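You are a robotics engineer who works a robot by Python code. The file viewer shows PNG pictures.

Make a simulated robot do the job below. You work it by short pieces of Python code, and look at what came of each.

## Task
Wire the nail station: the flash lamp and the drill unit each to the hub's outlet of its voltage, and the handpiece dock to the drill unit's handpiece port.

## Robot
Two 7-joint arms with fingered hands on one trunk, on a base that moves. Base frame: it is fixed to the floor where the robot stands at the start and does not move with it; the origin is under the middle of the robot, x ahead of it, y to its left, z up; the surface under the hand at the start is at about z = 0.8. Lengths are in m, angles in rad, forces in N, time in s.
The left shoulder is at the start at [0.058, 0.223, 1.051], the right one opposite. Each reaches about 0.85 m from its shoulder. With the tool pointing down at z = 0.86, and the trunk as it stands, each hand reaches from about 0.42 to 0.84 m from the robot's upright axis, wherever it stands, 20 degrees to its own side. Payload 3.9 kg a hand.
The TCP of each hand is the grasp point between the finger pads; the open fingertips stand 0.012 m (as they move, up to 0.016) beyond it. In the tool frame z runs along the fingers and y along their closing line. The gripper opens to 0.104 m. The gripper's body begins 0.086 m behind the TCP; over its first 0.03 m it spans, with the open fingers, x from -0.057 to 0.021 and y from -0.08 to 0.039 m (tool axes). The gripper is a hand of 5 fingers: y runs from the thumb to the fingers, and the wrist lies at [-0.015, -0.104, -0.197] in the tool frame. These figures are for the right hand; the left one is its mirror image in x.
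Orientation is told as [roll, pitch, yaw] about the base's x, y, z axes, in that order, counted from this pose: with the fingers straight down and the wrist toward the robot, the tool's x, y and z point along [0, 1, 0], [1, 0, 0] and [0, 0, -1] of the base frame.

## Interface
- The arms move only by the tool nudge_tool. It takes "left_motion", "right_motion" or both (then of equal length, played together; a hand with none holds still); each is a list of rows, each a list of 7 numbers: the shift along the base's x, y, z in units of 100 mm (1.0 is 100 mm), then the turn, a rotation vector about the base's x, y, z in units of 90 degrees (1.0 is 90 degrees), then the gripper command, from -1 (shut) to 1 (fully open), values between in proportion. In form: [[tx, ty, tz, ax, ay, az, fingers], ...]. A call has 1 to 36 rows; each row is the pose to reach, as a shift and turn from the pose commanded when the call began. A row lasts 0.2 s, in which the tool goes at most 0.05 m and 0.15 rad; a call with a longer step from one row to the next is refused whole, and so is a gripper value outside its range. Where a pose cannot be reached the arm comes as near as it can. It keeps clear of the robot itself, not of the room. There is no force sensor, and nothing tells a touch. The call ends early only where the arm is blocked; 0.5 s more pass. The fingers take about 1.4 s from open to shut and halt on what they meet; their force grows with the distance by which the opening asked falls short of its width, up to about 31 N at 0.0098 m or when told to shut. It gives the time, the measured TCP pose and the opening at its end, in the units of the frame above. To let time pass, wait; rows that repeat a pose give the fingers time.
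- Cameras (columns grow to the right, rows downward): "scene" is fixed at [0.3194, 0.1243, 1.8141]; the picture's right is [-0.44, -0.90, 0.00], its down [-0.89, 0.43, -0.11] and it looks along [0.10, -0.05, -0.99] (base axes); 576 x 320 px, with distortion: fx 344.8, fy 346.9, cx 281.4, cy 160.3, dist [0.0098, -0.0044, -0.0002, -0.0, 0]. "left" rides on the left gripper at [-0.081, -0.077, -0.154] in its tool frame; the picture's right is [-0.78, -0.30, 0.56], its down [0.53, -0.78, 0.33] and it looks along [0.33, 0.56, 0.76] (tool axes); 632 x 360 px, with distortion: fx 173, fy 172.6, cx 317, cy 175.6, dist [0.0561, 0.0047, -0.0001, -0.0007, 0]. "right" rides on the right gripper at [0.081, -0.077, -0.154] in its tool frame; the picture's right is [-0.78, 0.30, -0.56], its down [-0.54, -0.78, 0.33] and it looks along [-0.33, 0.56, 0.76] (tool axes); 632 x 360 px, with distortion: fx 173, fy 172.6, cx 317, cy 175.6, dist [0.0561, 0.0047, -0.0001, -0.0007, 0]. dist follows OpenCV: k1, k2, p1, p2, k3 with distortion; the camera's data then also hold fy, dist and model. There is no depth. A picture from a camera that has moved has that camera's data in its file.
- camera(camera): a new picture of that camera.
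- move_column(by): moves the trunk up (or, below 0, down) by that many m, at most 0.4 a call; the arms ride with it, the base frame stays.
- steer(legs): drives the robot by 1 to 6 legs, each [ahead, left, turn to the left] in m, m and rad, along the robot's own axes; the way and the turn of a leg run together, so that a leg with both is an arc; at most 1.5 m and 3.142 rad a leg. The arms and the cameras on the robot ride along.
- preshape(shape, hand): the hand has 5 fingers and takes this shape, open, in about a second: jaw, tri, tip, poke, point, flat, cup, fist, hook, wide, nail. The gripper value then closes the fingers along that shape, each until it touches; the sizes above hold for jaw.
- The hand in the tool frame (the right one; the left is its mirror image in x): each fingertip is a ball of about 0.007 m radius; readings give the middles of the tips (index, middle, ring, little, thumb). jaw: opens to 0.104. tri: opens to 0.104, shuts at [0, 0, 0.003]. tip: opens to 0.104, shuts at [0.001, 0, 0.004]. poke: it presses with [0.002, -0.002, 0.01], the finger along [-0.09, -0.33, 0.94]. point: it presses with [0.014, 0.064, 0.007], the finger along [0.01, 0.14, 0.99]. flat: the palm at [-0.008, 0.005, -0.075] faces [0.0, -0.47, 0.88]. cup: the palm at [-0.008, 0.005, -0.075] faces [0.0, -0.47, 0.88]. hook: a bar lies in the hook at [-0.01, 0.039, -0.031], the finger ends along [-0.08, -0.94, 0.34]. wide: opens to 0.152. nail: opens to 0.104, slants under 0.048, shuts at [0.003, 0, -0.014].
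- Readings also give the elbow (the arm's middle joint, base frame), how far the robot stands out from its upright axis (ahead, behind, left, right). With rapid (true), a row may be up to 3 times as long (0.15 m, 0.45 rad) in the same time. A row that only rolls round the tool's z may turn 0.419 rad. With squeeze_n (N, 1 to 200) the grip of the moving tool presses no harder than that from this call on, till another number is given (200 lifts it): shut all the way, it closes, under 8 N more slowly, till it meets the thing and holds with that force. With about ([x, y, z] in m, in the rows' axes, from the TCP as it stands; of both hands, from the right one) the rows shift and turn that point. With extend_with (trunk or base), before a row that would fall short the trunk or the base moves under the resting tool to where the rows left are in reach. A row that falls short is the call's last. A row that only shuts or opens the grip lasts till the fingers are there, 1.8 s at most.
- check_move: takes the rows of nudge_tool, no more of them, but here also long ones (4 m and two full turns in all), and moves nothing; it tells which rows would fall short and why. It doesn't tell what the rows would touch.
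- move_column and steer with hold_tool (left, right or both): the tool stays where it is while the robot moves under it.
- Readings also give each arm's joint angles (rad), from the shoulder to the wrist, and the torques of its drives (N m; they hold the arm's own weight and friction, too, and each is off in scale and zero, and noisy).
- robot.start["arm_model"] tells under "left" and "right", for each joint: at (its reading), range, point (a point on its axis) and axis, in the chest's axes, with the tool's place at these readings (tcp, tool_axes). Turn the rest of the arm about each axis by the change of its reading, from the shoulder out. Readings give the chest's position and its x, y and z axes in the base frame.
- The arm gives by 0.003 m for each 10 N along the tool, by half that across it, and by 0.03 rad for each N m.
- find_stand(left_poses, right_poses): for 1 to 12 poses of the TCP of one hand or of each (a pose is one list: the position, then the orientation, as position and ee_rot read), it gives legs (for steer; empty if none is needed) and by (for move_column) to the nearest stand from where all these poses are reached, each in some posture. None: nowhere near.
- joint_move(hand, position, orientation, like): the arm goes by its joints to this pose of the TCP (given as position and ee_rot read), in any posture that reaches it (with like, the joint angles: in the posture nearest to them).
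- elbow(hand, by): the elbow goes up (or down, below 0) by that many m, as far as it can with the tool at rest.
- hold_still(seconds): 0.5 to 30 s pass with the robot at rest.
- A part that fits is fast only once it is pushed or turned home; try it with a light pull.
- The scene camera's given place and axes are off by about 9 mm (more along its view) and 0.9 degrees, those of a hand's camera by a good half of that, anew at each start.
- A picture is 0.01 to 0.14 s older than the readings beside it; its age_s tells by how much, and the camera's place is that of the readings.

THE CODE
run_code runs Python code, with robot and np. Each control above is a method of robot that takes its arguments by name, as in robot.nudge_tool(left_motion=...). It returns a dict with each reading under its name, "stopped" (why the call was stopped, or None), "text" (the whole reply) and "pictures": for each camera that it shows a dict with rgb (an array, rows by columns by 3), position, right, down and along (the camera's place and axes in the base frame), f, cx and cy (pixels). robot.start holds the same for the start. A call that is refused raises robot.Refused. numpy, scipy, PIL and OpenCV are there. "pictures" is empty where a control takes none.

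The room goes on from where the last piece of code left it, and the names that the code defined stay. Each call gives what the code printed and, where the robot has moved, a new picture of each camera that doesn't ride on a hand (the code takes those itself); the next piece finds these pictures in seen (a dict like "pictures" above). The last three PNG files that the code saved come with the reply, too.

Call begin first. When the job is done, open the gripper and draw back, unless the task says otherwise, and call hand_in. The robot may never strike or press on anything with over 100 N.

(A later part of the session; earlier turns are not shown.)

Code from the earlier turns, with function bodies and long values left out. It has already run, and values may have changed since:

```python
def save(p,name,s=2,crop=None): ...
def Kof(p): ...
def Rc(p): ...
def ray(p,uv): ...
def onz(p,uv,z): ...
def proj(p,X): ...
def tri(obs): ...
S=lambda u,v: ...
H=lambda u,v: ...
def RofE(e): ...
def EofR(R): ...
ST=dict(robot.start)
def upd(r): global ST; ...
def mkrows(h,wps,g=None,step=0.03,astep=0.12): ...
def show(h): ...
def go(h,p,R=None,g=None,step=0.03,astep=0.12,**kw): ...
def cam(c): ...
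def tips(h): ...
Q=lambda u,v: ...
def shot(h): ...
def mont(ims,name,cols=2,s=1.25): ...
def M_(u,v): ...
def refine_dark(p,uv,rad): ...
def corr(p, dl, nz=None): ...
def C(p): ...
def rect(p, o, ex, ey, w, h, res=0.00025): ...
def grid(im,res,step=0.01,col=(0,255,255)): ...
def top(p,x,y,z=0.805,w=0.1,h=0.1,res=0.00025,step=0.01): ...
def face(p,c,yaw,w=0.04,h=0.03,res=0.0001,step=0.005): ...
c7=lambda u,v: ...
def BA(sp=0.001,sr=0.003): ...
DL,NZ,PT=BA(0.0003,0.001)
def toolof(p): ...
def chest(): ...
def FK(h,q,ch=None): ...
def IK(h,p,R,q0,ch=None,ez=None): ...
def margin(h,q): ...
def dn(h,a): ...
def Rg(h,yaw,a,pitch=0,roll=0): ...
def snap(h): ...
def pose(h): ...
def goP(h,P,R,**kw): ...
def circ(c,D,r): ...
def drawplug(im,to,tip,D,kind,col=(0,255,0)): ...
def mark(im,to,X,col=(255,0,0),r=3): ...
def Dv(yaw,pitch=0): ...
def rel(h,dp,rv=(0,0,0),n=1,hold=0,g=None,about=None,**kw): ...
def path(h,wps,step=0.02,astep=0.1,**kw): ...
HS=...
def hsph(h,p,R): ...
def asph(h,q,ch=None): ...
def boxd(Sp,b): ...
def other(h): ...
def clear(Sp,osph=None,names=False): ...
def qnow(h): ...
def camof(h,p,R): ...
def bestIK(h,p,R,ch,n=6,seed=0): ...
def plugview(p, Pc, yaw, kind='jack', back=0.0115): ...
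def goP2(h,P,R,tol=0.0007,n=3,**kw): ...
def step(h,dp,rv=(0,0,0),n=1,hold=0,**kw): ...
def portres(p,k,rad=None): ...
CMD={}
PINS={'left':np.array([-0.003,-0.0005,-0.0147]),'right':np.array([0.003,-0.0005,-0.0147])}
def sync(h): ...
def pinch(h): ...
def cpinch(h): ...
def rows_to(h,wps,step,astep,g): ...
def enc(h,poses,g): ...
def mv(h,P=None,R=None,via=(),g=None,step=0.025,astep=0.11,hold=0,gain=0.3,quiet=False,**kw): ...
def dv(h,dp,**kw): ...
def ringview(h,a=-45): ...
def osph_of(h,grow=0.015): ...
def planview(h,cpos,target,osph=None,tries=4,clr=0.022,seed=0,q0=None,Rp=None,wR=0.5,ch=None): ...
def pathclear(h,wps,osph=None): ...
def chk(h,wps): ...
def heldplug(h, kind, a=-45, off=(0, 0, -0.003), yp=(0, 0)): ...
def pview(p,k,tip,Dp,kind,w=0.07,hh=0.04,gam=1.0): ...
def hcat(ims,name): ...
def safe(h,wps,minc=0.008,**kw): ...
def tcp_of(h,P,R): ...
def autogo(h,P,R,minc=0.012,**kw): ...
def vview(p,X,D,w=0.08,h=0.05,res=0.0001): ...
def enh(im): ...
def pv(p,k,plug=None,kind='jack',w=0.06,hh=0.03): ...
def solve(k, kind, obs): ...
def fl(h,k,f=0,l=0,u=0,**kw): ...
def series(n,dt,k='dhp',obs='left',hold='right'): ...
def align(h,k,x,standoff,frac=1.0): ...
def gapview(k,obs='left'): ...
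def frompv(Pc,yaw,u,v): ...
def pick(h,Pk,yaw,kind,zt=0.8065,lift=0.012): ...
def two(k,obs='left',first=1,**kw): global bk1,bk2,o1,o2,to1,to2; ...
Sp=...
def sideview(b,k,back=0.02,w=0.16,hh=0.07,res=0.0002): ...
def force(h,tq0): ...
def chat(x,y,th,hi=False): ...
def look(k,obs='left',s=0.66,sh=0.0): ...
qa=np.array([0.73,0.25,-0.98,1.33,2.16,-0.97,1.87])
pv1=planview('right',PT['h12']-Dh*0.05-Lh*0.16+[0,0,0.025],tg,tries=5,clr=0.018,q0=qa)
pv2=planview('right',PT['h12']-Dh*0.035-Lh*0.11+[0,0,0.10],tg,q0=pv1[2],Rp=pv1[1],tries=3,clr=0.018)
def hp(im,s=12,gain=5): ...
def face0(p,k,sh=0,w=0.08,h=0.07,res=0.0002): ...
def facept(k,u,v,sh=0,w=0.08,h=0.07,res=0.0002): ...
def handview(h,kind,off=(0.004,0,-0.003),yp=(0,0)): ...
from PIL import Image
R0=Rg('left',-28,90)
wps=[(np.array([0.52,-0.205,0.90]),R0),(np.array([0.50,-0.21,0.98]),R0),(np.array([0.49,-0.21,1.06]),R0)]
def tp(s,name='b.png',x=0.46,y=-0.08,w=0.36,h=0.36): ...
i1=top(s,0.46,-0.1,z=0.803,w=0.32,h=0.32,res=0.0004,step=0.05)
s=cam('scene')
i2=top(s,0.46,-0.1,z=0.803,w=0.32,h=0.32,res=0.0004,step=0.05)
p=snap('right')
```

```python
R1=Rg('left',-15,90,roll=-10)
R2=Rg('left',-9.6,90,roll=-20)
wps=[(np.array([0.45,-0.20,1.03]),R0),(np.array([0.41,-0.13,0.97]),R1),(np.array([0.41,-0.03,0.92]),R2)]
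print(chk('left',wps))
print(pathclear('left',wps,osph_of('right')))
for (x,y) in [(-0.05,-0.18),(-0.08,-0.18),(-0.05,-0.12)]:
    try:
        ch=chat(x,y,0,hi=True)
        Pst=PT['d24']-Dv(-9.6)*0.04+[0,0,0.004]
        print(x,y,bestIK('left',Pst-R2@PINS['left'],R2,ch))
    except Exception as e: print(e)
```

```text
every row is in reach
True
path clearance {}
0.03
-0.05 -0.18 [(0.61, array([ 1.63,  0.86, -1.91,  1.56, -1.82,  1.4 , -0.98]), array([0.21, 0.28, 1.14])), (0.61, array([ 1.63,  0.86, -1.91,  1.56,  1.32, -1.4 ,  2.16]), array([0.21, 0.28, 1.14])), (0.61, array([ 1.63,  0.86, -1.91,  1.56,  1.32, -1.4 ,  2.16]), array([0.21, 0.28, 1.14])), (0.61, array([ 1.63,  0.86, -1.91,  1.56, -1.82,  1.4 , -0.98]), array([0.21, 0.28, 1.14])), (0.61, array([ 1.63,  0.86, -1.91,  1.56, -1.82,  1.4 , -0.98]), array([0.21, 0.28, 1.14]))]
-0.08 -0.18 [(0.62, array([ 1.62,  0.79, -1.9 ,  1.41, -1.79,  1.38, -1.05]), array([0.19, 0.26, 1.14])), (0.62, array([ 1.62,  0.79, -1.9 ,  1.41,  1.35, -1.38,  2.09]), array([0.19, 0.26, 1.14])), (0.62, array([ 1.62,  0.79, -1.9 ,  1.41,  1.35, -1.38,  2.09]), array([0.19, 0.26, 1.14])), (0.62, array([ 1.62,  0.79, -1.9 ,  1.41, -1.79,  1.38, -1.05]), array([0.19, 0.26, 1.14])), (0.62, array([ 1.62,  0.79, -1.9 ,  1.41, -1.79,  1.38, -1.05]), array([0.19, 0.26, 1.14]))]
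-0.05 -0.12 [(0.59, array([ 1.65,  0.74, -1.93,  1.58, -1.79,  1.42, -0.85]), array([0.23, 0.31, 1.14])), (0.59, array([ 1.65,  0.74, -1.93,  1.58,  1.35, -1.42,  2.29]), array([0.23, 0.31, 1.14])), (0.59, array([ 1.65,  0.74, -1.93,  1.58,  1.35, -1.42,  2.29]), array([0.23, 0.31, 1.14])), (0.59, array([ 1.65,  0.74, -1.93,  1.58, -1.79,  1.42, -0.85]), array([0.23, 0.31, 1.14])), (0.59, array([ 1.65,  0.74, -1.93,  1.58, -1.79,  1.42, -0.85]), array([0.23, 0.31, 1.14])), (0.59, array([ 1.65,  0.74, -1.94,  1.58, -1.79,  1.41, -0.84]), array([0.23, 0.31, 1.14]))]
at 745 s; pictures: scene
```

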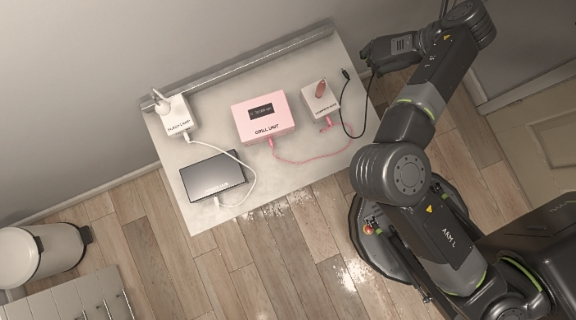

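```python
for P_,R_ in wps: mv('left',P_,R_,step=0.018)
s=cam('scene'); tp(s,x=0.46,y=-0.05,w=0.44,h=0.36)
p=snap('left')
Image.fromarray(p['rgb']).resize((1580,900),Image.LANCZOS).save('a.png')
```

```text
left cmd [ 0.45 -0.2   1.03] err [-0.9  1.4 -2.1] [ 0.2 -0.  -0.1] w 0.0072 q [ 2.04  0.38 -1.95  1.73  1.46 -1.76  2.33] tq [19.3 -1.   6.8 -1.6] t 746.0
left cmd [ 0.41 -0.13  0.97] err [-0.3  0.   0.3] [-0.1 -0.2  0.1] w 0.0072 q [ 1.97  0.64 -1.99  1.9   1.49 -1.67  2.5 ] tq [18.9 -1.7  6.5 -0.5] t 747.7
left cmd [ 0.41 -0.03  0.92] err [-0.8 -0.2  0.2] [ 0.1 -0.1  0.1] w 0.0072 q [ 1.91  0.95 -2.05  1.86  1.43 -1.49  2.3 ] tq [16.  -1.9  7.   0.5] t 749.5
at 750 s; pictures: scene, b.png, a.png
```

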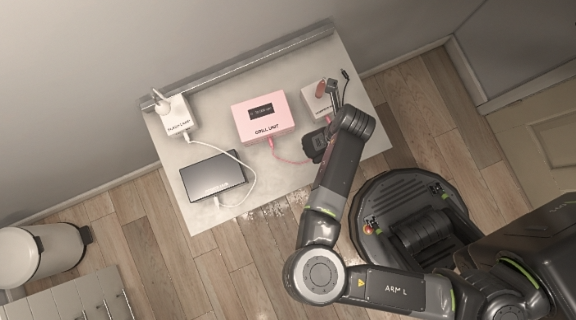

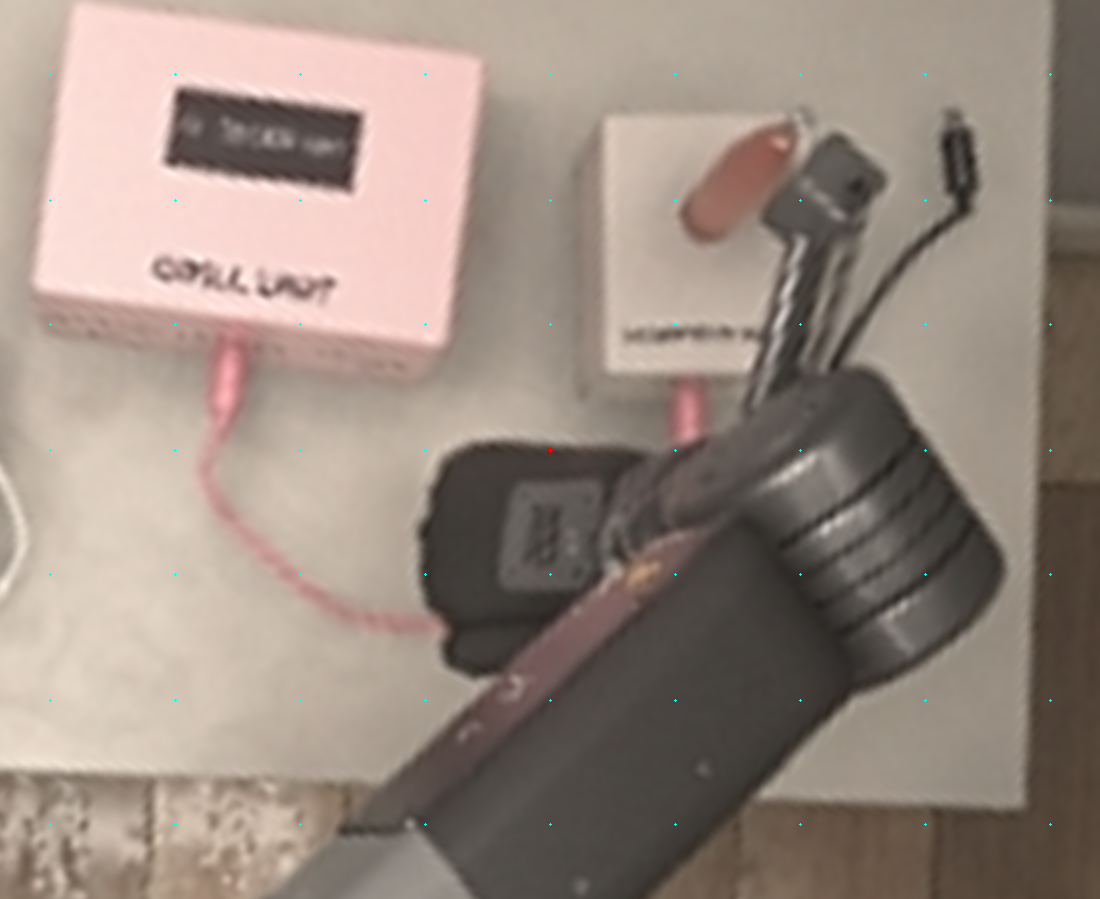

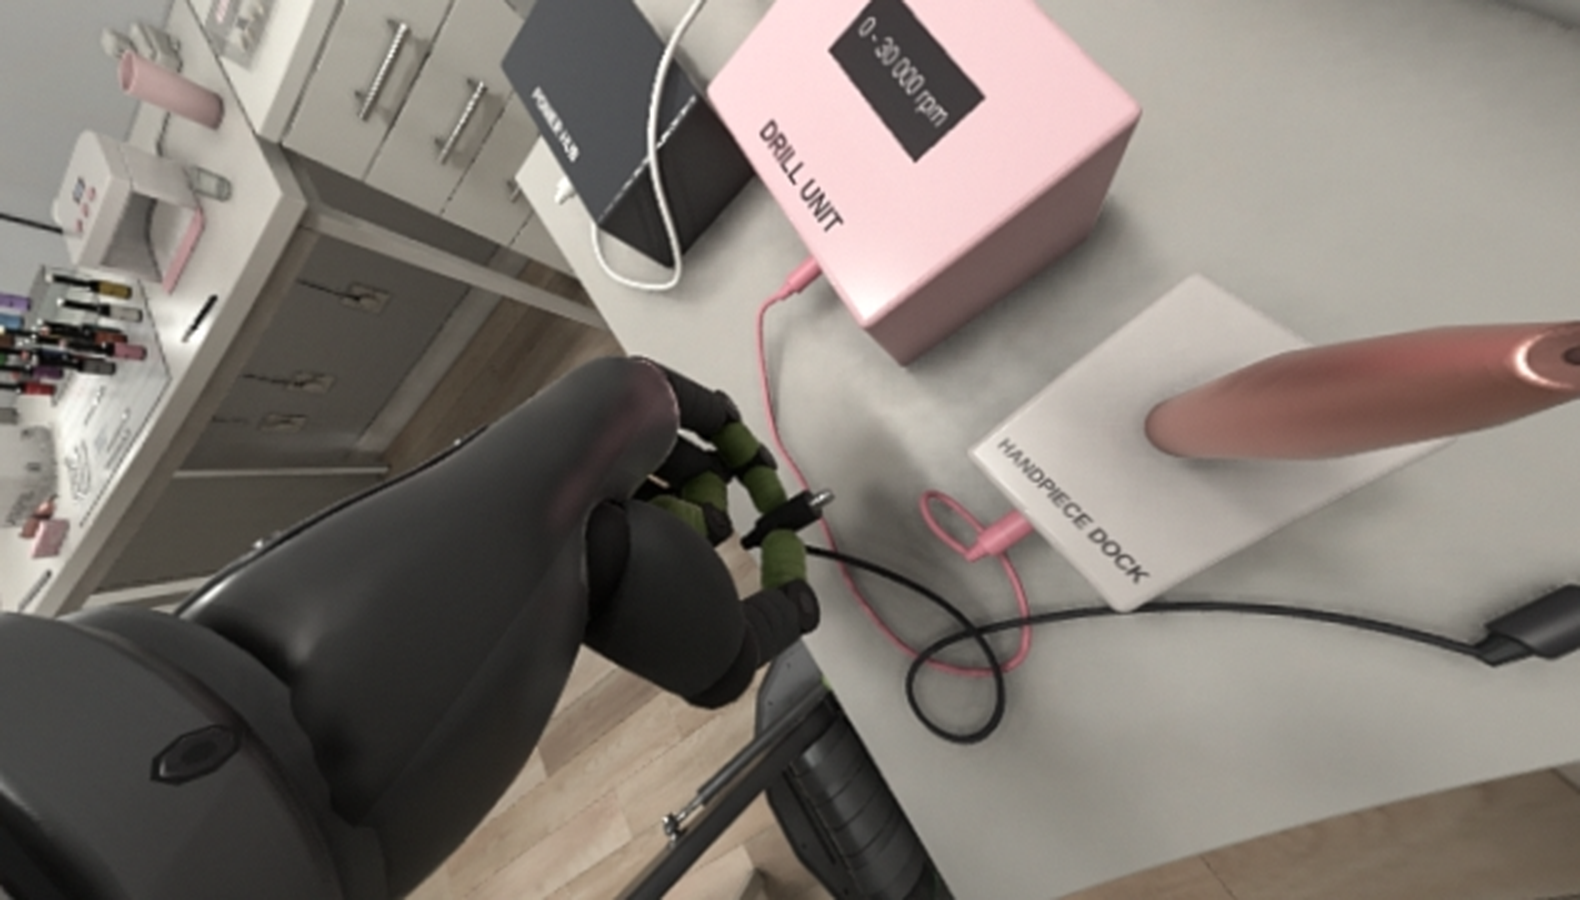

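```python
Sp=asph('left',np.array(ST['left']['q'])) if 'q' in ST['left'] else None
print(ST['left'].keys())
try:
    for dy in np.arange(0,0.17,0.02):
        S2=Sp.copy(); S2[:,1]+=dy
        print(round(dy,2),clear(S2,None,True))
except Exception as e: print('err',e,type(Sp))
```

```text
Traceback (most recent call last):
  File "code128", line 1, in <module>
    Sp=asph('left',np.array(ST['left']['q'])) if 'q' in ST['left'] else None
                                                        ~~^^^^^^^^
KeyError: 'left'
at 750 s; pictures: none, as the robot has not moved
```

```python
print(ST.keys())
for k,v in ST.items():
    if isinstance(v,dict): print(k,v.keys())
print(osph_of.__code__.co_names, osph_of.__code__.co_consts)
```

```text
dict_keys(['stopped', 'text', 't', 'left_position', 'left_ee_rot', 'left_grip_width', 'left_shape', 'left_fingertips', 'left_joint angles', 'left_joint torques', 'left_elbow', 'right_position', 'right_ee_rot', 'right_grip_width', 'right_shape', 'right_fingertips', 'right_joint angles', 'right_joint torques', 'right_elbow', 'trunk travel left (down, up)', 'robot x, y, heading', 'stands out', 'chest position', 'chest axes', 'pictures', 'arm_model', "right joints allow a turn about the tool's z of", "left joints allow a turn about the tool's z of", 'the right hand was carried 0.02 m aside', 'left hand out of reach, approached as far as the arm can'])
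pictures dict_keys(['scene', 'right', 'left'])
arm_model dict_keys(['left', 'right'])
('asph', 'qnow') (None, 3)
at 750 s; pictures: none, as the robot has not moved
```

```python
Sp=asph('left',qnow('left'))
print(np.round(Sp,3))
for dy in np.arange(0,0.17,0.02):
    S2=Sp.copy(); S2[:,1]+=dy
    print(round(dy,2),clear(S2,None,True))
```

```text
[[ 0.404 -0.033  0.914  0.018]
 [ 0.409 -0.004  0.921  0.02 ]
 [ 0.401 -0.052  0.95   0.02 ]
 [ 0.381  0.001  0.953  0.032]
 [ 0.404 -0.002  0.969  0.03 ]
 [ 0.389 -0.02   1.003  0.044]
 [ 0.387 -0.042  1.058  0.043]
 [ 0.383 -0.064  1.127  0.055]
 [ 0.484 -0.074  1.091  0.026]
 [ 0.438 -0.068  1.094  0.016]
 [ 0.342 -0.023  1.143  0.052]
 [ 0.3    0.018  1.159  0.052]
 [ 0.259  0.059  1.176  0.052]
 [ 0.218  0.101  1.192  0.052]
 [ 0.176  0.142  1.208  0.052]
 [ 0.127  0.077  1.195  0.06 ]
 [ 0.078  0.013  1.183  0.06 ]]
0.0 {}
0.02 {}
0.04 {}
0.06 {}
0.08 {}
0.1 {}
0.12 {}
0.14 {}
0.16 {}
at 750 s; pictures: none, as the robot has not moved
```

```python
r=robot.steer(legs=[[-0.005,0.08,0]]); upd(r); sync('left'); sync('right'); print(r['stopped'],ST['robot x, y, heading'],pinch('left'))
p=snap('left')
Image.fromarray(p['rgb']).resize((1580,900),Image.LANCZOS).save('a.png')
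```

```text
None [-0.0533, -0.256, 0.004] [0.4038 0.049  0.9213]
at 751 s; pictures: scene, a.png
```

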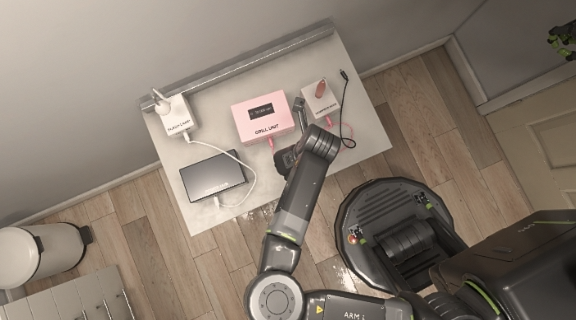

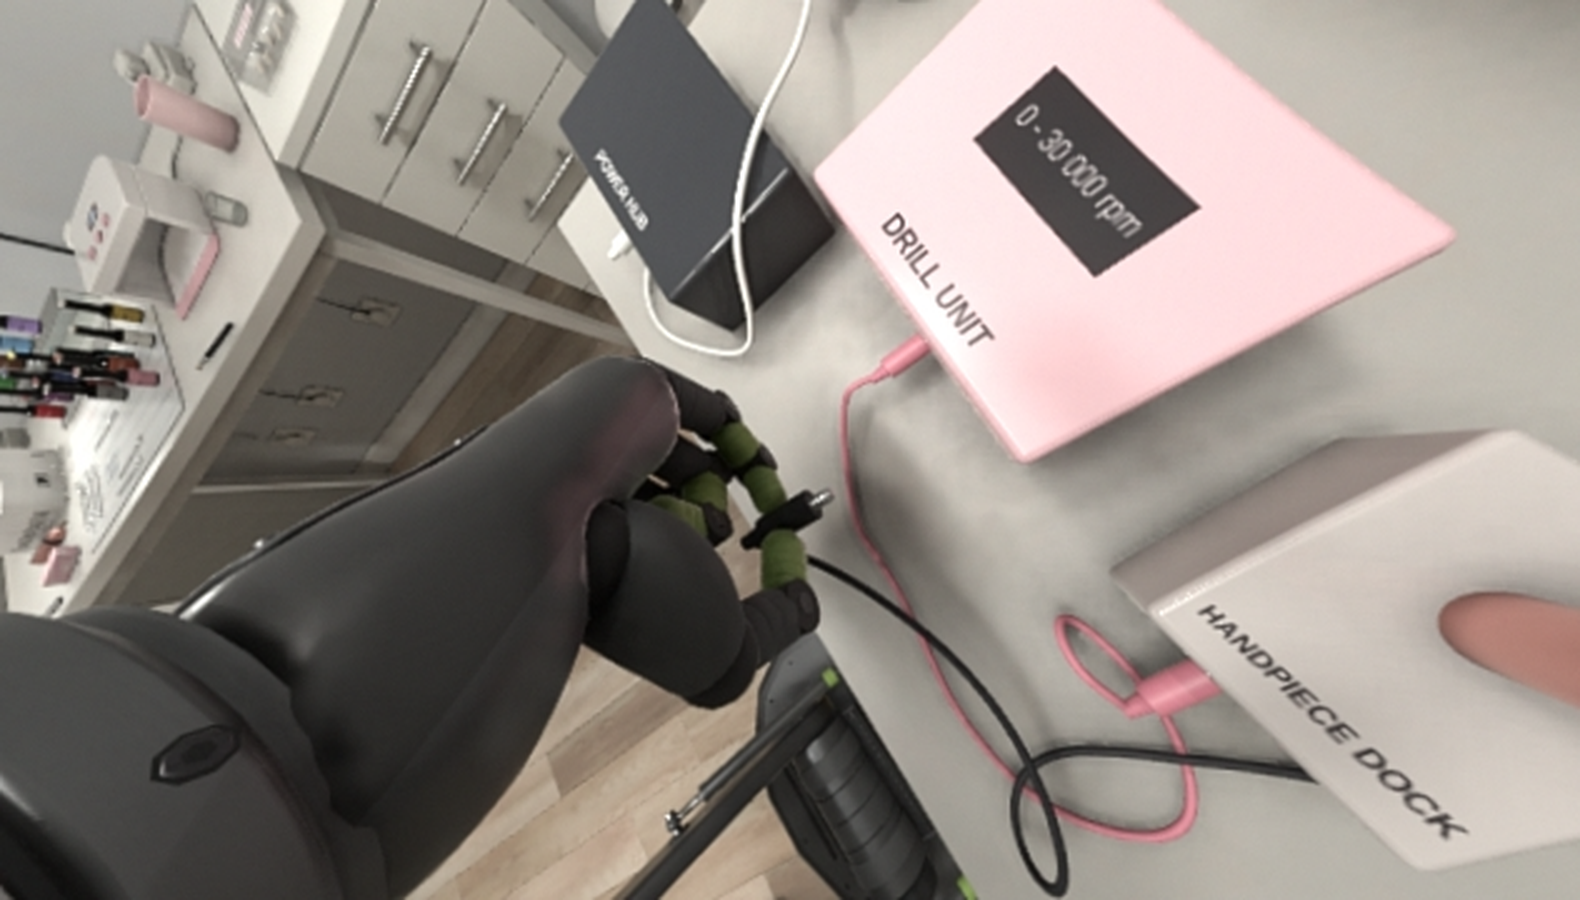

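```python
mv('left',np.array([0.42,0.049,0.895]),R2,step=0.015)
r=robot.steer(legs=[[0.0,0.08,0]]); upd(r); sync('left'); sync('right'); print(r['stopped'],ST['robot x, y, heading'],pinch('left'))
p=snap('left')
Image.fromarray(p['rgb']).resize((1580,900),Image.LANCZOS).save('a.png')
s=cam('scene'); tp(s,x=0.46,y=-0.02,w=0.48,h=0.36)
```

```text
left cmd [0.42  0.049 0.895] err [ 0.1 -1.4 -0.6] [-0.3 -0.1  0.1] w 0.0072 q [ 1.84  0.91 -2.05  1.78  1.41 -1.43  2.28] tq [17.6 -1.2  7.7  0.6] t 752.4
None [-0.0526, -0.1786, 0.002] [0.4194 0.1299 0.8927]
at 754 s; pictures: scene, a.png, b.png
```

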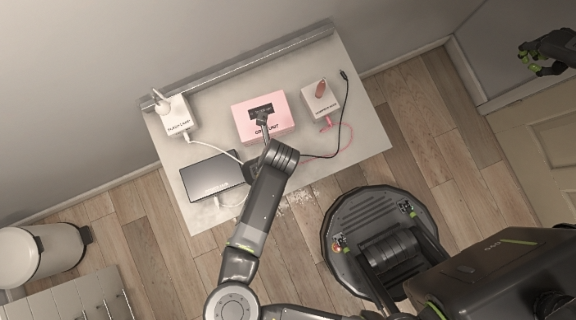

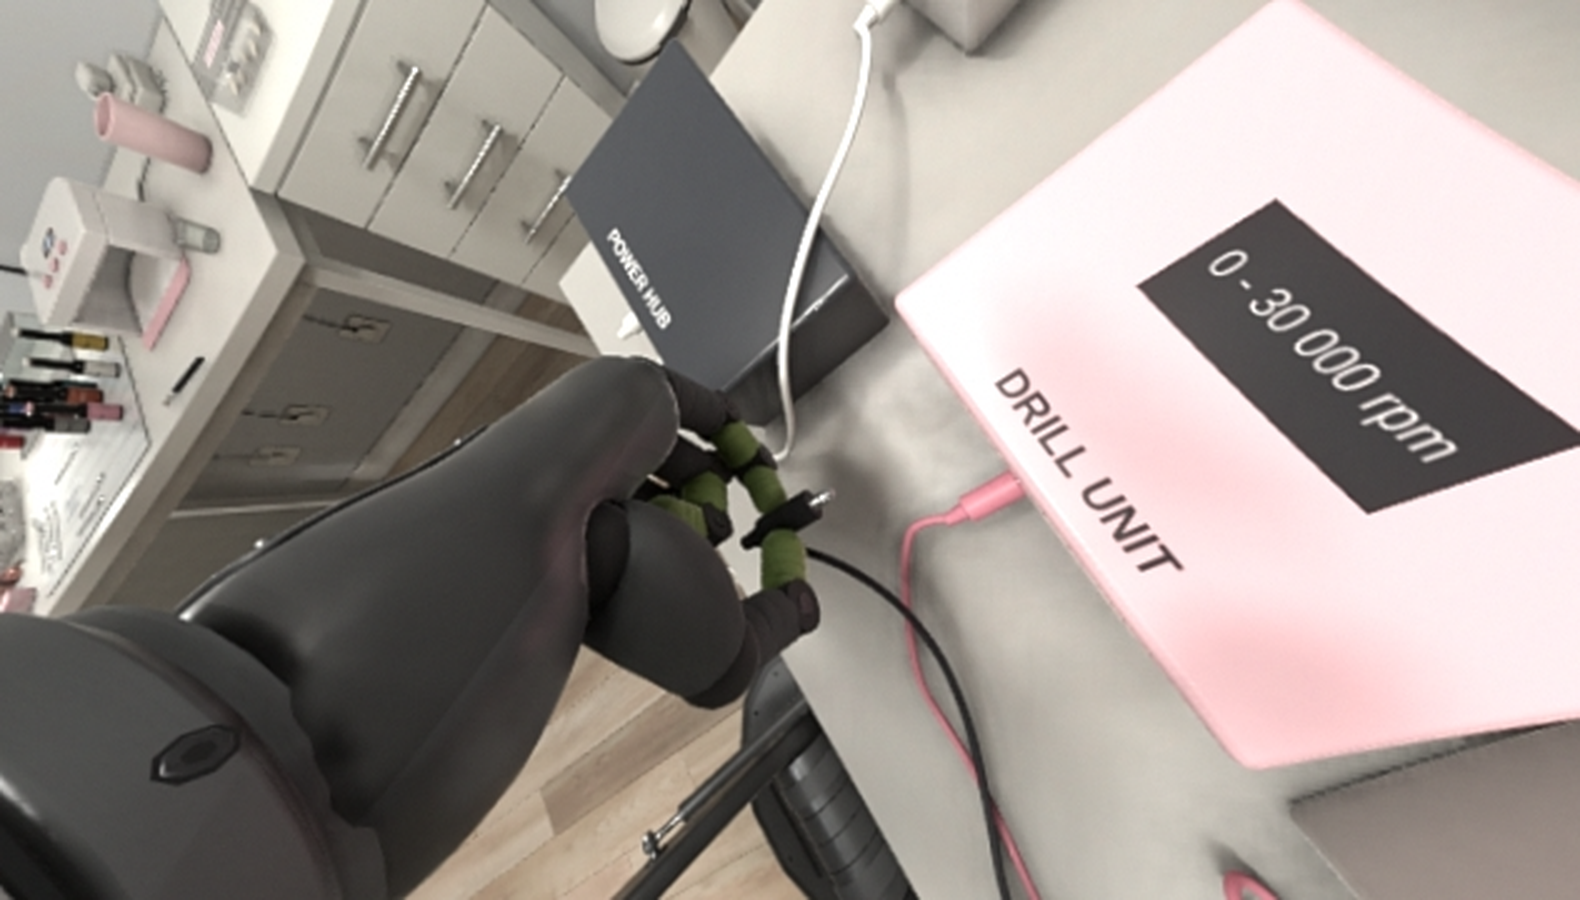

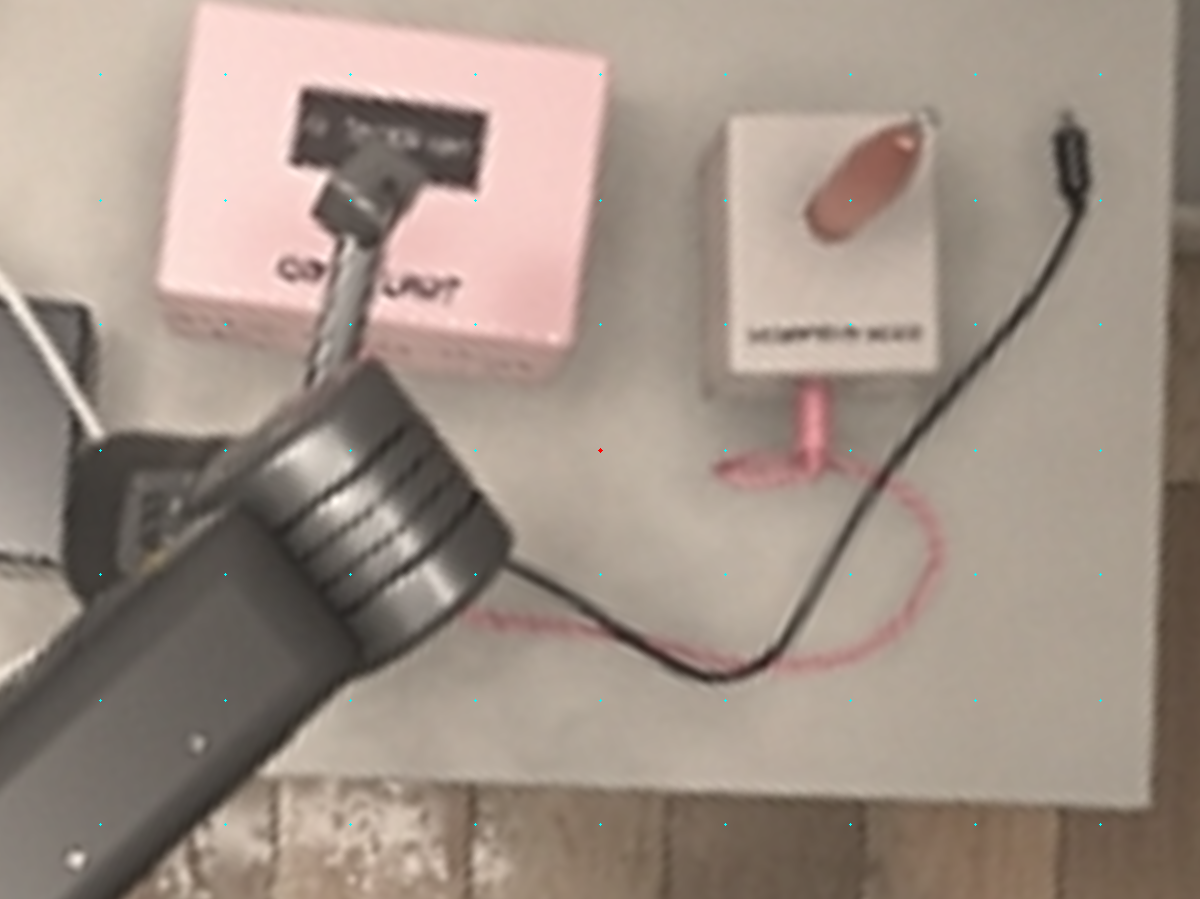

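```python
Dd=Dv(-9.6); Ld=np.array([-Dd[1],Dd[0],0])
Pst=PT['d24']-Dd*0.040+[0,0,0.004]
print(Pst)
for ro in (-20,-25,-30):
    Rr=Rg('left',-9.6,90,roll=ro)
    wps=[(Pst-Dd*0.01+[0,-0.005,0.05],Rr),(Pst,Rr),(Pst+Dd*0.024,Rr)]
    print(ro,chk('left',wps)); pathclear('left',wps)
print(qa)
print(pv1,pv2)
```

```text
[0.4624 0.1441 0.8331]
every row is in reach
-20 True
path clearance {'hub': (-0.014, 3), 'wcord': (-0.01, 3), 'wcord2': (0.01, 3), 'plugA': (0.015, 2), 'drill': (-0.004, 4), 'table': (0.009, 0)}
every row is in reach
-25 True
path clearance {'hub': (-0.017, 3), 'wcord': (-0.011, 3), 'wcord2': (0.007, 4), 'plugA': (0.018, 2), 'drill': (-0.003, 4), 'table': (0.009, 0)}
every row is in reach
-30 True
path clearance {'hub': (-0.019, 3), 'wcord': (-0.012, 3), 'wcord2': (0.003, 4), 'plugA': (0.021, 0), 'drill': (-0.001, 4), 'table': (0.009, 0)}
[ 0.73  0.25 -0.98  1.33  2.16 -0.97  1.87]
(array([0.2362, 0.2778, 0.8659]), array([[ 0.9488, -0.3036, -0.0877],
       [ 0.2121,  0.4063,  0.8888],
       [-0.2341, -0.8618,  0.4499]]), array([ 0.9554, -0.0622, -1.4848,  1.1138,  2.4541, -0.6122,  1.7239])) (array([0.2461, 0.267 , 0.8308]), array([[ 0.9342,  0.0382, -0.3547],
       [ 0.356 , -0.1652,  0.9198],
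       [-0.0234, -0.9855, -0.1679]]), array([ 1.2061, -0.1599, -1.5783,  1.0787,  1.7643, -0.8955,  2.2341]))
at 754 s; pictures: scene
```

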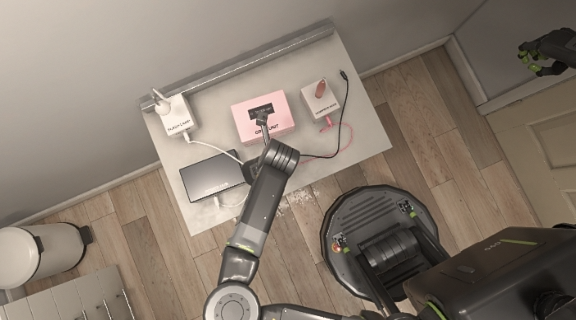

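```python
for ro in (-10,-5,0,5,10,15):
    Rr=Rg('left',-9.6,90,roll=ro)
    wps=[(Pst-Dd*0.01+[0,-0.005,0.05],Rr),(Pst,Rr),(Pst+Dd*0.024,Rr)]
    print(ro,chk('left',wps)); pathclear('left',wps)
Rn=RofE(ST['left_ee_rot']); pn=np.array(ST['left_position'])
print(np.round((asph('left',qnow('left'))[:,:3]-pn)@Rn,3))
print(ST['left_fingertips'])
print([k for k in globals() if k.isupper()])
```

```text
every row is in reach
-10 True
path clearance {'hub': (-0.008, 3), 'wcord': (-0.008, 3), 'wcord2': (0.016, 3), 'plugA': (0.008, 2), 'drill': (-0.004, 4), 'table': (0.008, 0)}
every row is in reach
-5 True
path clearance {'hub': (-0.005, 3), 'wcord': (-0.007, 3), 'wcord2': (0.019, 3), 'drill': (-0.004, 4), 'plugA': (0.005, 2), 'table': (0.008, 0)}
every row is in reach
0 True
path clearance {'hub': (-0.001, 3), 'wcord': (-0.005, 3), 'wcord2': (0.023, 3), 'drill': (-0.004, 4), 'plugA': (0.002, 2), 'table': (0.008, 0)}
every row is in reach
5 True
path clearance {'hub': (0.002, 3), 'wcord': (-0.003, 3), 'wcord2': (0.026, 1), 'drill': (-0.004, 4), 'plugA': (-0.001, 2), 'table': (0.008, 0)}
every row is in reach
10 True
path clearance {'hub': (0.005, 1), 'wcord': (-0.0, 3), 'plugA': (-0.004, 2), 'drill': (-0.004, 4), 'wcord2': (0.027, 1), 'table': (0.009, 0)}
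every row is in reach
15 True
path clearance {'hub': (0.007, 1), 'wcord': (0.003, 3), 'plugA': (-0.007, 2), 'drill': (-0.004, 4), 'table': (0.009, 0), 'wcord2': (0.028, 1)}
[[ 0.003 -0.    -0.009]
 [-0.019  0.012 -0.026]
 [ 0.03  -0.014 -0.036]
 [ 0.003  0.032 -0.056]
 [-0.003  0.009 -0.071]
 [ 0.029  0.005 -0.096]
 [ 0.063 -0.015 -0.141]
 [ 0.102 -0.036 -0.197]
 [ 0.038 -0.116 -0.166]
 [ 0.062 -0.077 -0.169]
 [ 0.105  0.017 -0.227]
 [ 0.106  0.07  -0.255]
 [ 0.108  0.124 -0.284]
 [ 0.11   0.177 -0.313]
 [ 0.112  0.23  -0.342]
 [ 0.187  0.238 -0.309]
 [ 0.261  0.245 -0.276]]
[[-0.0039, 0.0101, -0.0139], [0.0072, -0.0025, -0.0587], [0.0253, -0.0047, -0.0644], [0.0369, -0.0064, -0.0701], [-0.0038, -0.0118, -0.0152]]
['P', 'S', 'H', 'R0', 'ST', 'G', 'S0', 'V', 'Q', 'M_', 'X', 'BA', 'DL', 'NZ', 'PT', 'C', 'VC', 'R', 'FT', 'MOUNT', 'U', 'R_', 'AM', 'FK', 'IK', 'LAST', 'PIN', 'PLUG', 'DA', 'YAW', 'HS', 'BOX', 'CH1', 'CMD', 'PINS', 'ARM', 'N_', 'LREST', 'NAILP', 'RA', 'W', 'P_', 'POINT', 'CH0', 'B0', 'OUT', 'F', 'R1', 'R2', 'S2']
at 754 s; pictures: scene
```

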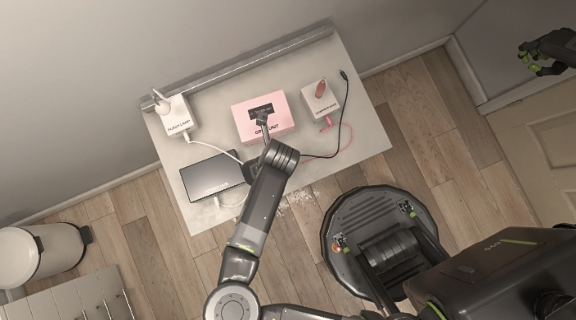

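```python
print(ST['left_ee_rot'],ST['left_position']); print(Rn); print(CMD['left'])
print(HS)
print(np.round((asph('left',qnow('left'))[:,:3]-pn)@CMD['left'][1],3))
```

```text
[-0.004, 0.355, 1.405] [0.4161, 0.1276, 0.8795]
[[-0.5998 -0.7984 -0.0534]
 [-0.7397  0.5787 -0.3435]
 [ 0.3051 -0.1665 -0.9376]]
(array([0.4157, 0.1258, 0.8787]), array([[-0.9865,  0.1546, -0.0537],
       [ 0.1636,  0.9253, -0.3421],
       [-0.0032, -0.3463, -0.9381]]))
[[ 0.     0.    -0.008  0.018]
 [ 0.     0.025 -0.025  0.02 ]
 [ 0.    -0.03  -0.035  0.02 ]
 [-0.028  0.015 -0.055  0.032]
 [-0.005  0.01  -0.07   0.03 ]
 [-0.017 -0.02  -0.095  0.044]
 [-0.015 -0.06  -0.14   0.043]
 [-0.015 -0.104 -0.197  0.055]
 [ 0.086 -0.085 -0.165  0.026]
 [ 0.04  -0.088 -0.168  0.016]]
[[ 0.001 -0.003 -0.009]
 [ 0.001  0.022 -0.026]
 [ 0.001 -0.033 -0.036]
 [ 0.029  0.012 -0.056]
 [ 0.006  0.007 -0.071]
 [ 0.018 -0.023 -0.096]
 [ 0.017 -0.063 -0.141]
 [ 0.017 -0.107 -0.198]
 [-0.084 -0.088 -0.166]
 [-0.038 -0.091 -0.169]
 [ 0.064 -0.084 -0.227]
 [ 0.112 -0.06  -0.255]
 [ 0.16  -0.037 -0.284]
 [ 0.208 -0.014 -0.313]
 [ 0.256  0.01  -0.342]
 [ 0.298 -0.053 -0.309]
 [ 0.339 -0.115 -0.276]]
at 754 s; pictures: none, as the robot has not moved
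```

```python
import types
def names(c):
    s=set(c.co_names)
    for k in c.co_consts:
        if isinstance(k,types.CodeType): s|=names(k)
    return s
used={}
for k,v in list(globals().items()):
    if isinstance(v,types.FunctionType) and v.__code__.co_filename.startswith('code'):
        for n in names(v.__code__):
            if n in globals() and not callable(globals()[n]) and not isinstance(globals()[n],types.ModuleType):
                used.setdefault(n,[]).append(k)
for k,v in used.items(): print(k,v)
```

```text
R0 ['RofE', 'EofR']
ST ['upd', 'show', 'tips', 'shot', 'chest', 'rel', 'qnow', 'ringview', 'goP2', 'mv', 'handview', 'series', 'force']
G ['mkrows', 'go', 'chk', 'rel', 'step', 'mv', 'autogo']
robot ['go', 'chk', 'cam', 'shot', 'snap', 'rel', 'path', 'goP2', 'step', 'mv', 'autogo', 'series', 'f']
V ['shot', 'BA']
FT ['BA']
loose ['BA']
r_ ['BA', 'drawplug', 'rel', 'asph', 'planview', 'bestIK', 'step', 'enc']
DL ['BA', 'C', 'camof', 'planview']
x ['BA', 'IK', 'planview', 'bestIK', 'solve']
NZ ['BA']
PT ['BA', 'pv', 'portres', 'pview', 'solve', 'align', 'look', 'gapview', 'two', 'sideview', 'face0', 'facept']
picks ['BA']
MOUNT ['BA', 'toolof', 'camof', 'planview']
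d ['Rg', 'chat', 'dn', 'goP', 'Dv', 'rel', 'boxd', 'planview', 'goP2', 'step', 'portres', 'mv', 'heldplug', 'face0', 'facept']
AM ['FK', 'IK', 'margin', 'planview', 'bestIK']
CH0 ['chat']
CH1 ['chat']
LAST ['snap']
PINS ['pinch', 'planview', 'ringview', 'cpinch', 'rows_to', 'mv', 'heldplug', 'tcp_of', 'handview', 'force']
PIN ['goP', 'rel', 'path', 'goP2']
PLUG ['drawplug', 'plugview', 'heldplug', 'handview', 'solve']
HS ['hsph']
BOX ['clear']
YAW ['pv', 'portres', 'pview', 'solve', 'fl', 'align', 'look', 'gapview', 'sideview', 'face0', 'facept']
CMD ['sync', 'cpinch', 'rows_to', 'enc', 'mv', 'heldplug', 'autogo', 'align', 'two']
ARM ['align']
o1 ['two']
pv2 ['two']
pv1 ['two']
o2 ['two']
at 754 s; pictures: none, as the robot has not moved
```

```python
R0=np.array([[0,1,0],[1,0,0],[0,0,-1.]])
print(RofE(ST['left_ee_rot'])); print(CMD['left'][1]); print(RofE(ST['right_ee_rot'])); print(CMD['right'][1])
print(pinch('left'),cpinch('left'))
for ro in (-5,0,5,10):
    Rr=Rg('left',-9.6,90,roll=ro)
    wps=[(Pst-Dd*0.01+[0,-0.005,0.05],Rr),(Pst,Rr),(Pst+Dd*0.024,Rr)]
    print(ro,chk('left',wps)); pathclear('left',wps)
```

```text
[[-0.9865  0.1547 -0.0534]
 [ 0.1637  0.9248 -0.3435]
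 [-0.0038 -0.3476 -0.9376]]
[[-0.9865  0.1546 -0.0537]
 [ 0.1636  0.9253 -0.3421]
 [-0.0032 -0.3463 -0.9381]]
[[-0.2622  0.9614  0.0828]
 [ 0.965   0.2609  0.0266]
 [ 0.004   0.0869 -0.9962]]
[[-0.2649  0.9607  0.0827]
 [ 0.9643  0.2638  0.0241]
 [ 0.0013  0.0861 -0.9963]]
[0.4194 0.1299 0.8927] [0.4194 0.1299 0.8927]
every row is in reach
-5 True
path clearance {'hub': (-0.005, 3), 'wcord': (-0.007, 3), 'wcord2': (0.019, 3), 'drill': (-0.004, 4), 'plugA': (0.005, 2), 'table': (0.008, 0)}
every row is in reach
0 True
path clearance {'hub': (-0.001, 3), 'wcord': (-0.005, 3), 'wcord2': (0.023, 3), 'drill': (-0.004, 4), 'plugA': (0.002, 2), 'table': (0.008, 0)}
every row is in reach
5 True
path clearance {'hub': (0.002, 3), 'wcord': (-0.003, 3), 'wcord2': (0.026, 1), 'drill': (-0.004, 4), 'plugA': (-0.001, 2), 'table': (0.008, 0)}
every row is in reach
10 True
path clearance {'hub': (0.005, 1), 'wcord': (-0.0, 3), 'plugA': (-0.004, 2), 'drill': (-0.004, 4), 'wcord2': (0.027, 1), 'table': (0.009, 0)}
at 754 s; pictures: scene
```

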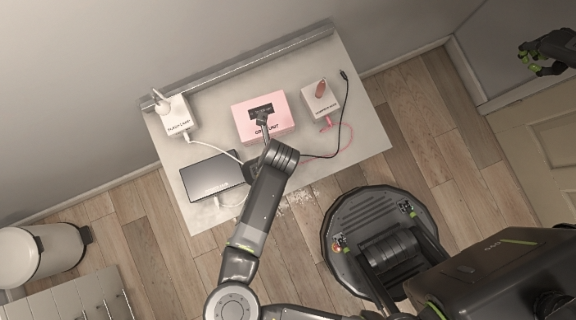

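```python
Rd=Rg('left',-9.6,90,roll=2)
mv('left',Pst-Dd*0.005+[0,-0.004,0.06],Rd,step=0.012)
mv('left',Pst+[0,-0.002,0.022],Rd,step=0.01)
# observer planning with the left hand as it will stand
So=osph_of('left'); So2=So.copy(); So2[:,2]-=0.022; So2[:,1]+=0.002; So3=So2.copy(); So3[:,:3]+=Dd*0.024
Oall=np.vstack([So,So2,So3])
tg=PT['d24']-Dd*0.015
c1=PT['d24']-Dd*0.05-Ld*0.15+[0,0,0.105]
c2=PT['d24']-Dd*0.05-Ld*0.125+[0,0,0.04]
print(c1,c2)
pv1=planview('right',c1,tg,osph=Oall,q0=qa,clr=0.018); print(pv1)
pv2=planview('right',c2,tg,osph=Oall,q0=pv1[2],clr=0.018,Rp=pv1[1]); print(pv2)
p=snap('left')
Image.fromarray(p['rgb']).resize((1580,900),Image.LANCZOS).save('a.png')
```

```text
left cmd [0.4575 0.1409 0.8931] err [-0.  -1.7  0.5] [ 0.2 -0.1 -0.1] w 0.0072 q [ 1.82  0.68 -2.13  1.66  1.21 -1.62  2.41] tq [19.7 -1.6  6.3  0.1] t 755.4
left cmd [0.4624 0.1421 0.8551] err [ 1.4 -2.1  1.2] [ 0.1 -0.  -0. ] w 0.0072 q [ 1.75  0.64 -2.16  1.6   1.18 -1.56  2.44] tq [20.5 -1.   6.   0.1] t 756.7
[ 0.4275 -0.0021  0.9341] [0.4317 0.0225 0.8691]
view cost 0.165 q [ 1.1  -0.07 -1.53  1.28  1.82 -0.48  2.64] tcp [0.3314 0.1498 0.9028] e [-122.   68.  146.] cam [ 0.4234 -0.013   0.9196] clear {'other': (0.017, 8)}
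(array([0.3335, 0.1353, 0.8993]), array([[ 0.948 , -0.3119,  0.0639],
       [ 0.0039,  0.2119,  0.9773],
       [-0.3183, -0.9262,  0.2022]]), array([ 1.1021, -0.0724, -1.5335,  1.2764,  1.8244, -0.4763,  2.6375]))
view cost 0.172 q [ 1.02 -0.16 -1.57  1.02  2.47 -0.51  1.84] tcp [0.3285 0.167  0.8798] e [-144.   62.  131.] cam [0.4325 0.0109 0.8717] clear {'table': (0.018, 4), 'drill': (0.02, 8), 'wcord': (0.018, 0), 'other': (0.023, 2)}
(array([0.3318, 0.1536, 0.874 ]), array([[ 0.9536, -0.3006, -0.0187],
       [ 0.1287,  0.3507,  0.9276],
       [-0.2722, -0.8869,  0.3731]]), array([ 1.0199, -0.1621, -1.5663,  1.0176,  2.4654, -0.5145,  1.8434]))
at 757 s; pictures: scene, a.png
```

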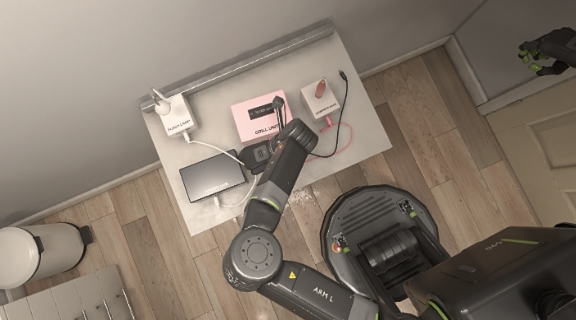

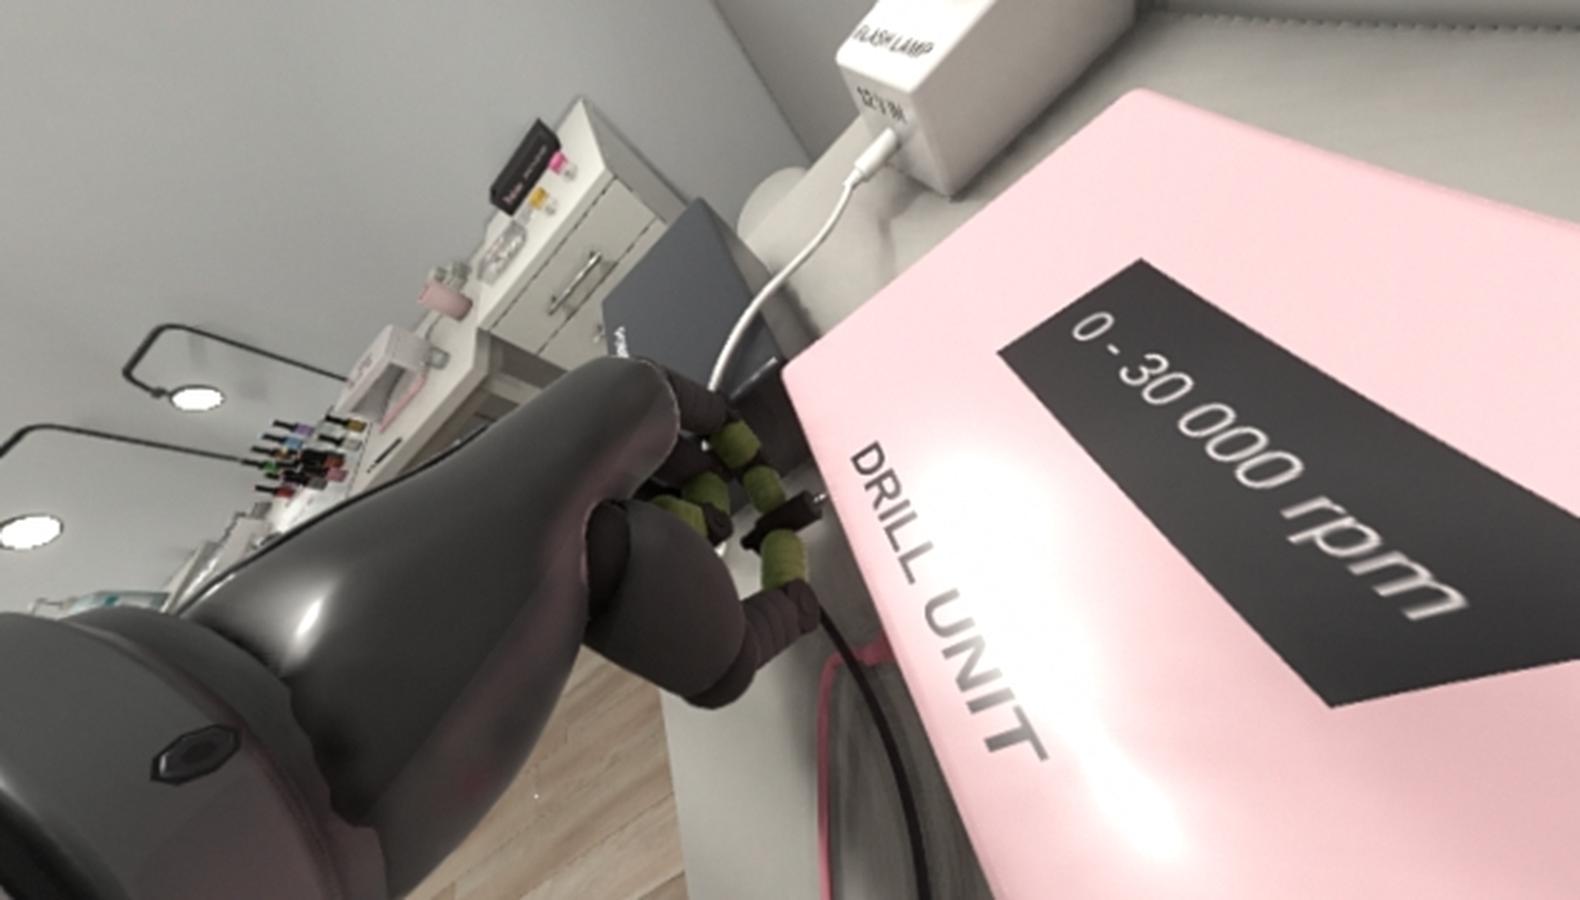

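```python
Pm=np.array([0.28,-0.08,0.97])
wps=[(Pm,pv1[1]),(np.array([0.30,0.06,0.915]),pv1[1]),(pv1[0],pv1[1])]
print(cpinch('right'))
print(chk('right',wps)); print(pathclear('right',wps,osph_of('left')))
print([ (j['range']) for j in robot.start['arm_model']['right']['joints']] if 'joints' in robot.start['arm_model']['right'] else robot.start['arm_model']['right'].keys())
```

```text
[ 0.3371 -0.5297  1.0288]
every row is in reach
True
path clearance {'other': (0.022, 2)}
0.022
dict_keys(['at', 'range', 'point', 'axis', 'slides', 'tcp', 'tool_axes'])
at 757 s; pictures: scene
```

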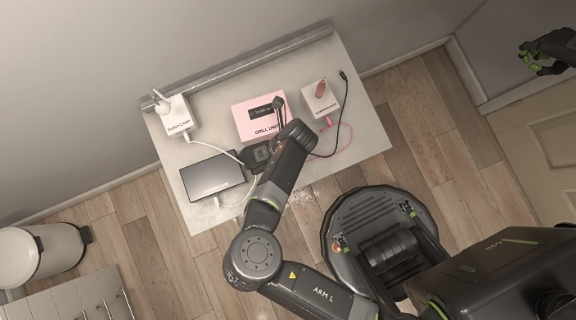

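```python
mv('right',*wps[0],step=0.035)
print(chk('right',wps[1:]),pathclear('right',wps[1:],osph_of('left')))
```

```text
right cmd [ 0.28 -0.08  0.97] err [ 0.1 -4.4  1.9] [-0.4  0.3 -0.2] w 0.0057 q [ 1.58  0.6  -1.94  2.11  2.31 -0.18  2.46] tq [11.9 -0.5  6.4  2.3] t 762.8
every row is in reach
path clearance {'other': (0.023, 2)}
True 0.023
at 763 s; pictures: scene
```

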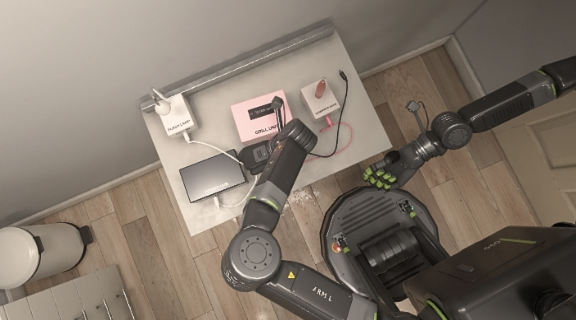

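```python
mv('right',*wps[1],step=0.025); mv('right',*wps[2],step=0.015)
p=snap('right')
Image.fromarray(p['rgb']).resize((1896,1080),Image.LANCZOS).save('a.png')
show('left')
```

```text
right cmd [0.3   0.06  0.915] err [ 0.7 -2.4 -1.8] [ 0.   0.1 -0.1] w 0.0057 q [ 1.44  0.14 -1.93  1.69  2.3  -0.1   2.49] tq [13.2 -0.9  7.2  2.2] t 764.8
right cmd [0.3335 0.1353 0.8993] err [-0.4 -2.   0.9] [ 0.   0.1 -0.1] w 0.0057 q [ 1.28 -0.07 -1.77  1.31  2.24 -0.29  2.45] tq [13.4 -3.   6.8  2.9] t 766.4
left p [0.4592 0.1449 0.8418] e [-0.001 -0.033  1.403] w 0.0072 q [1.759, 0.639, -2.173, 1.607, 1.187, -1.552, 2.442] elb [0.243, 0.2299, 1.1827] t 766.4
at 767 s; pictures: scene, a.png
```

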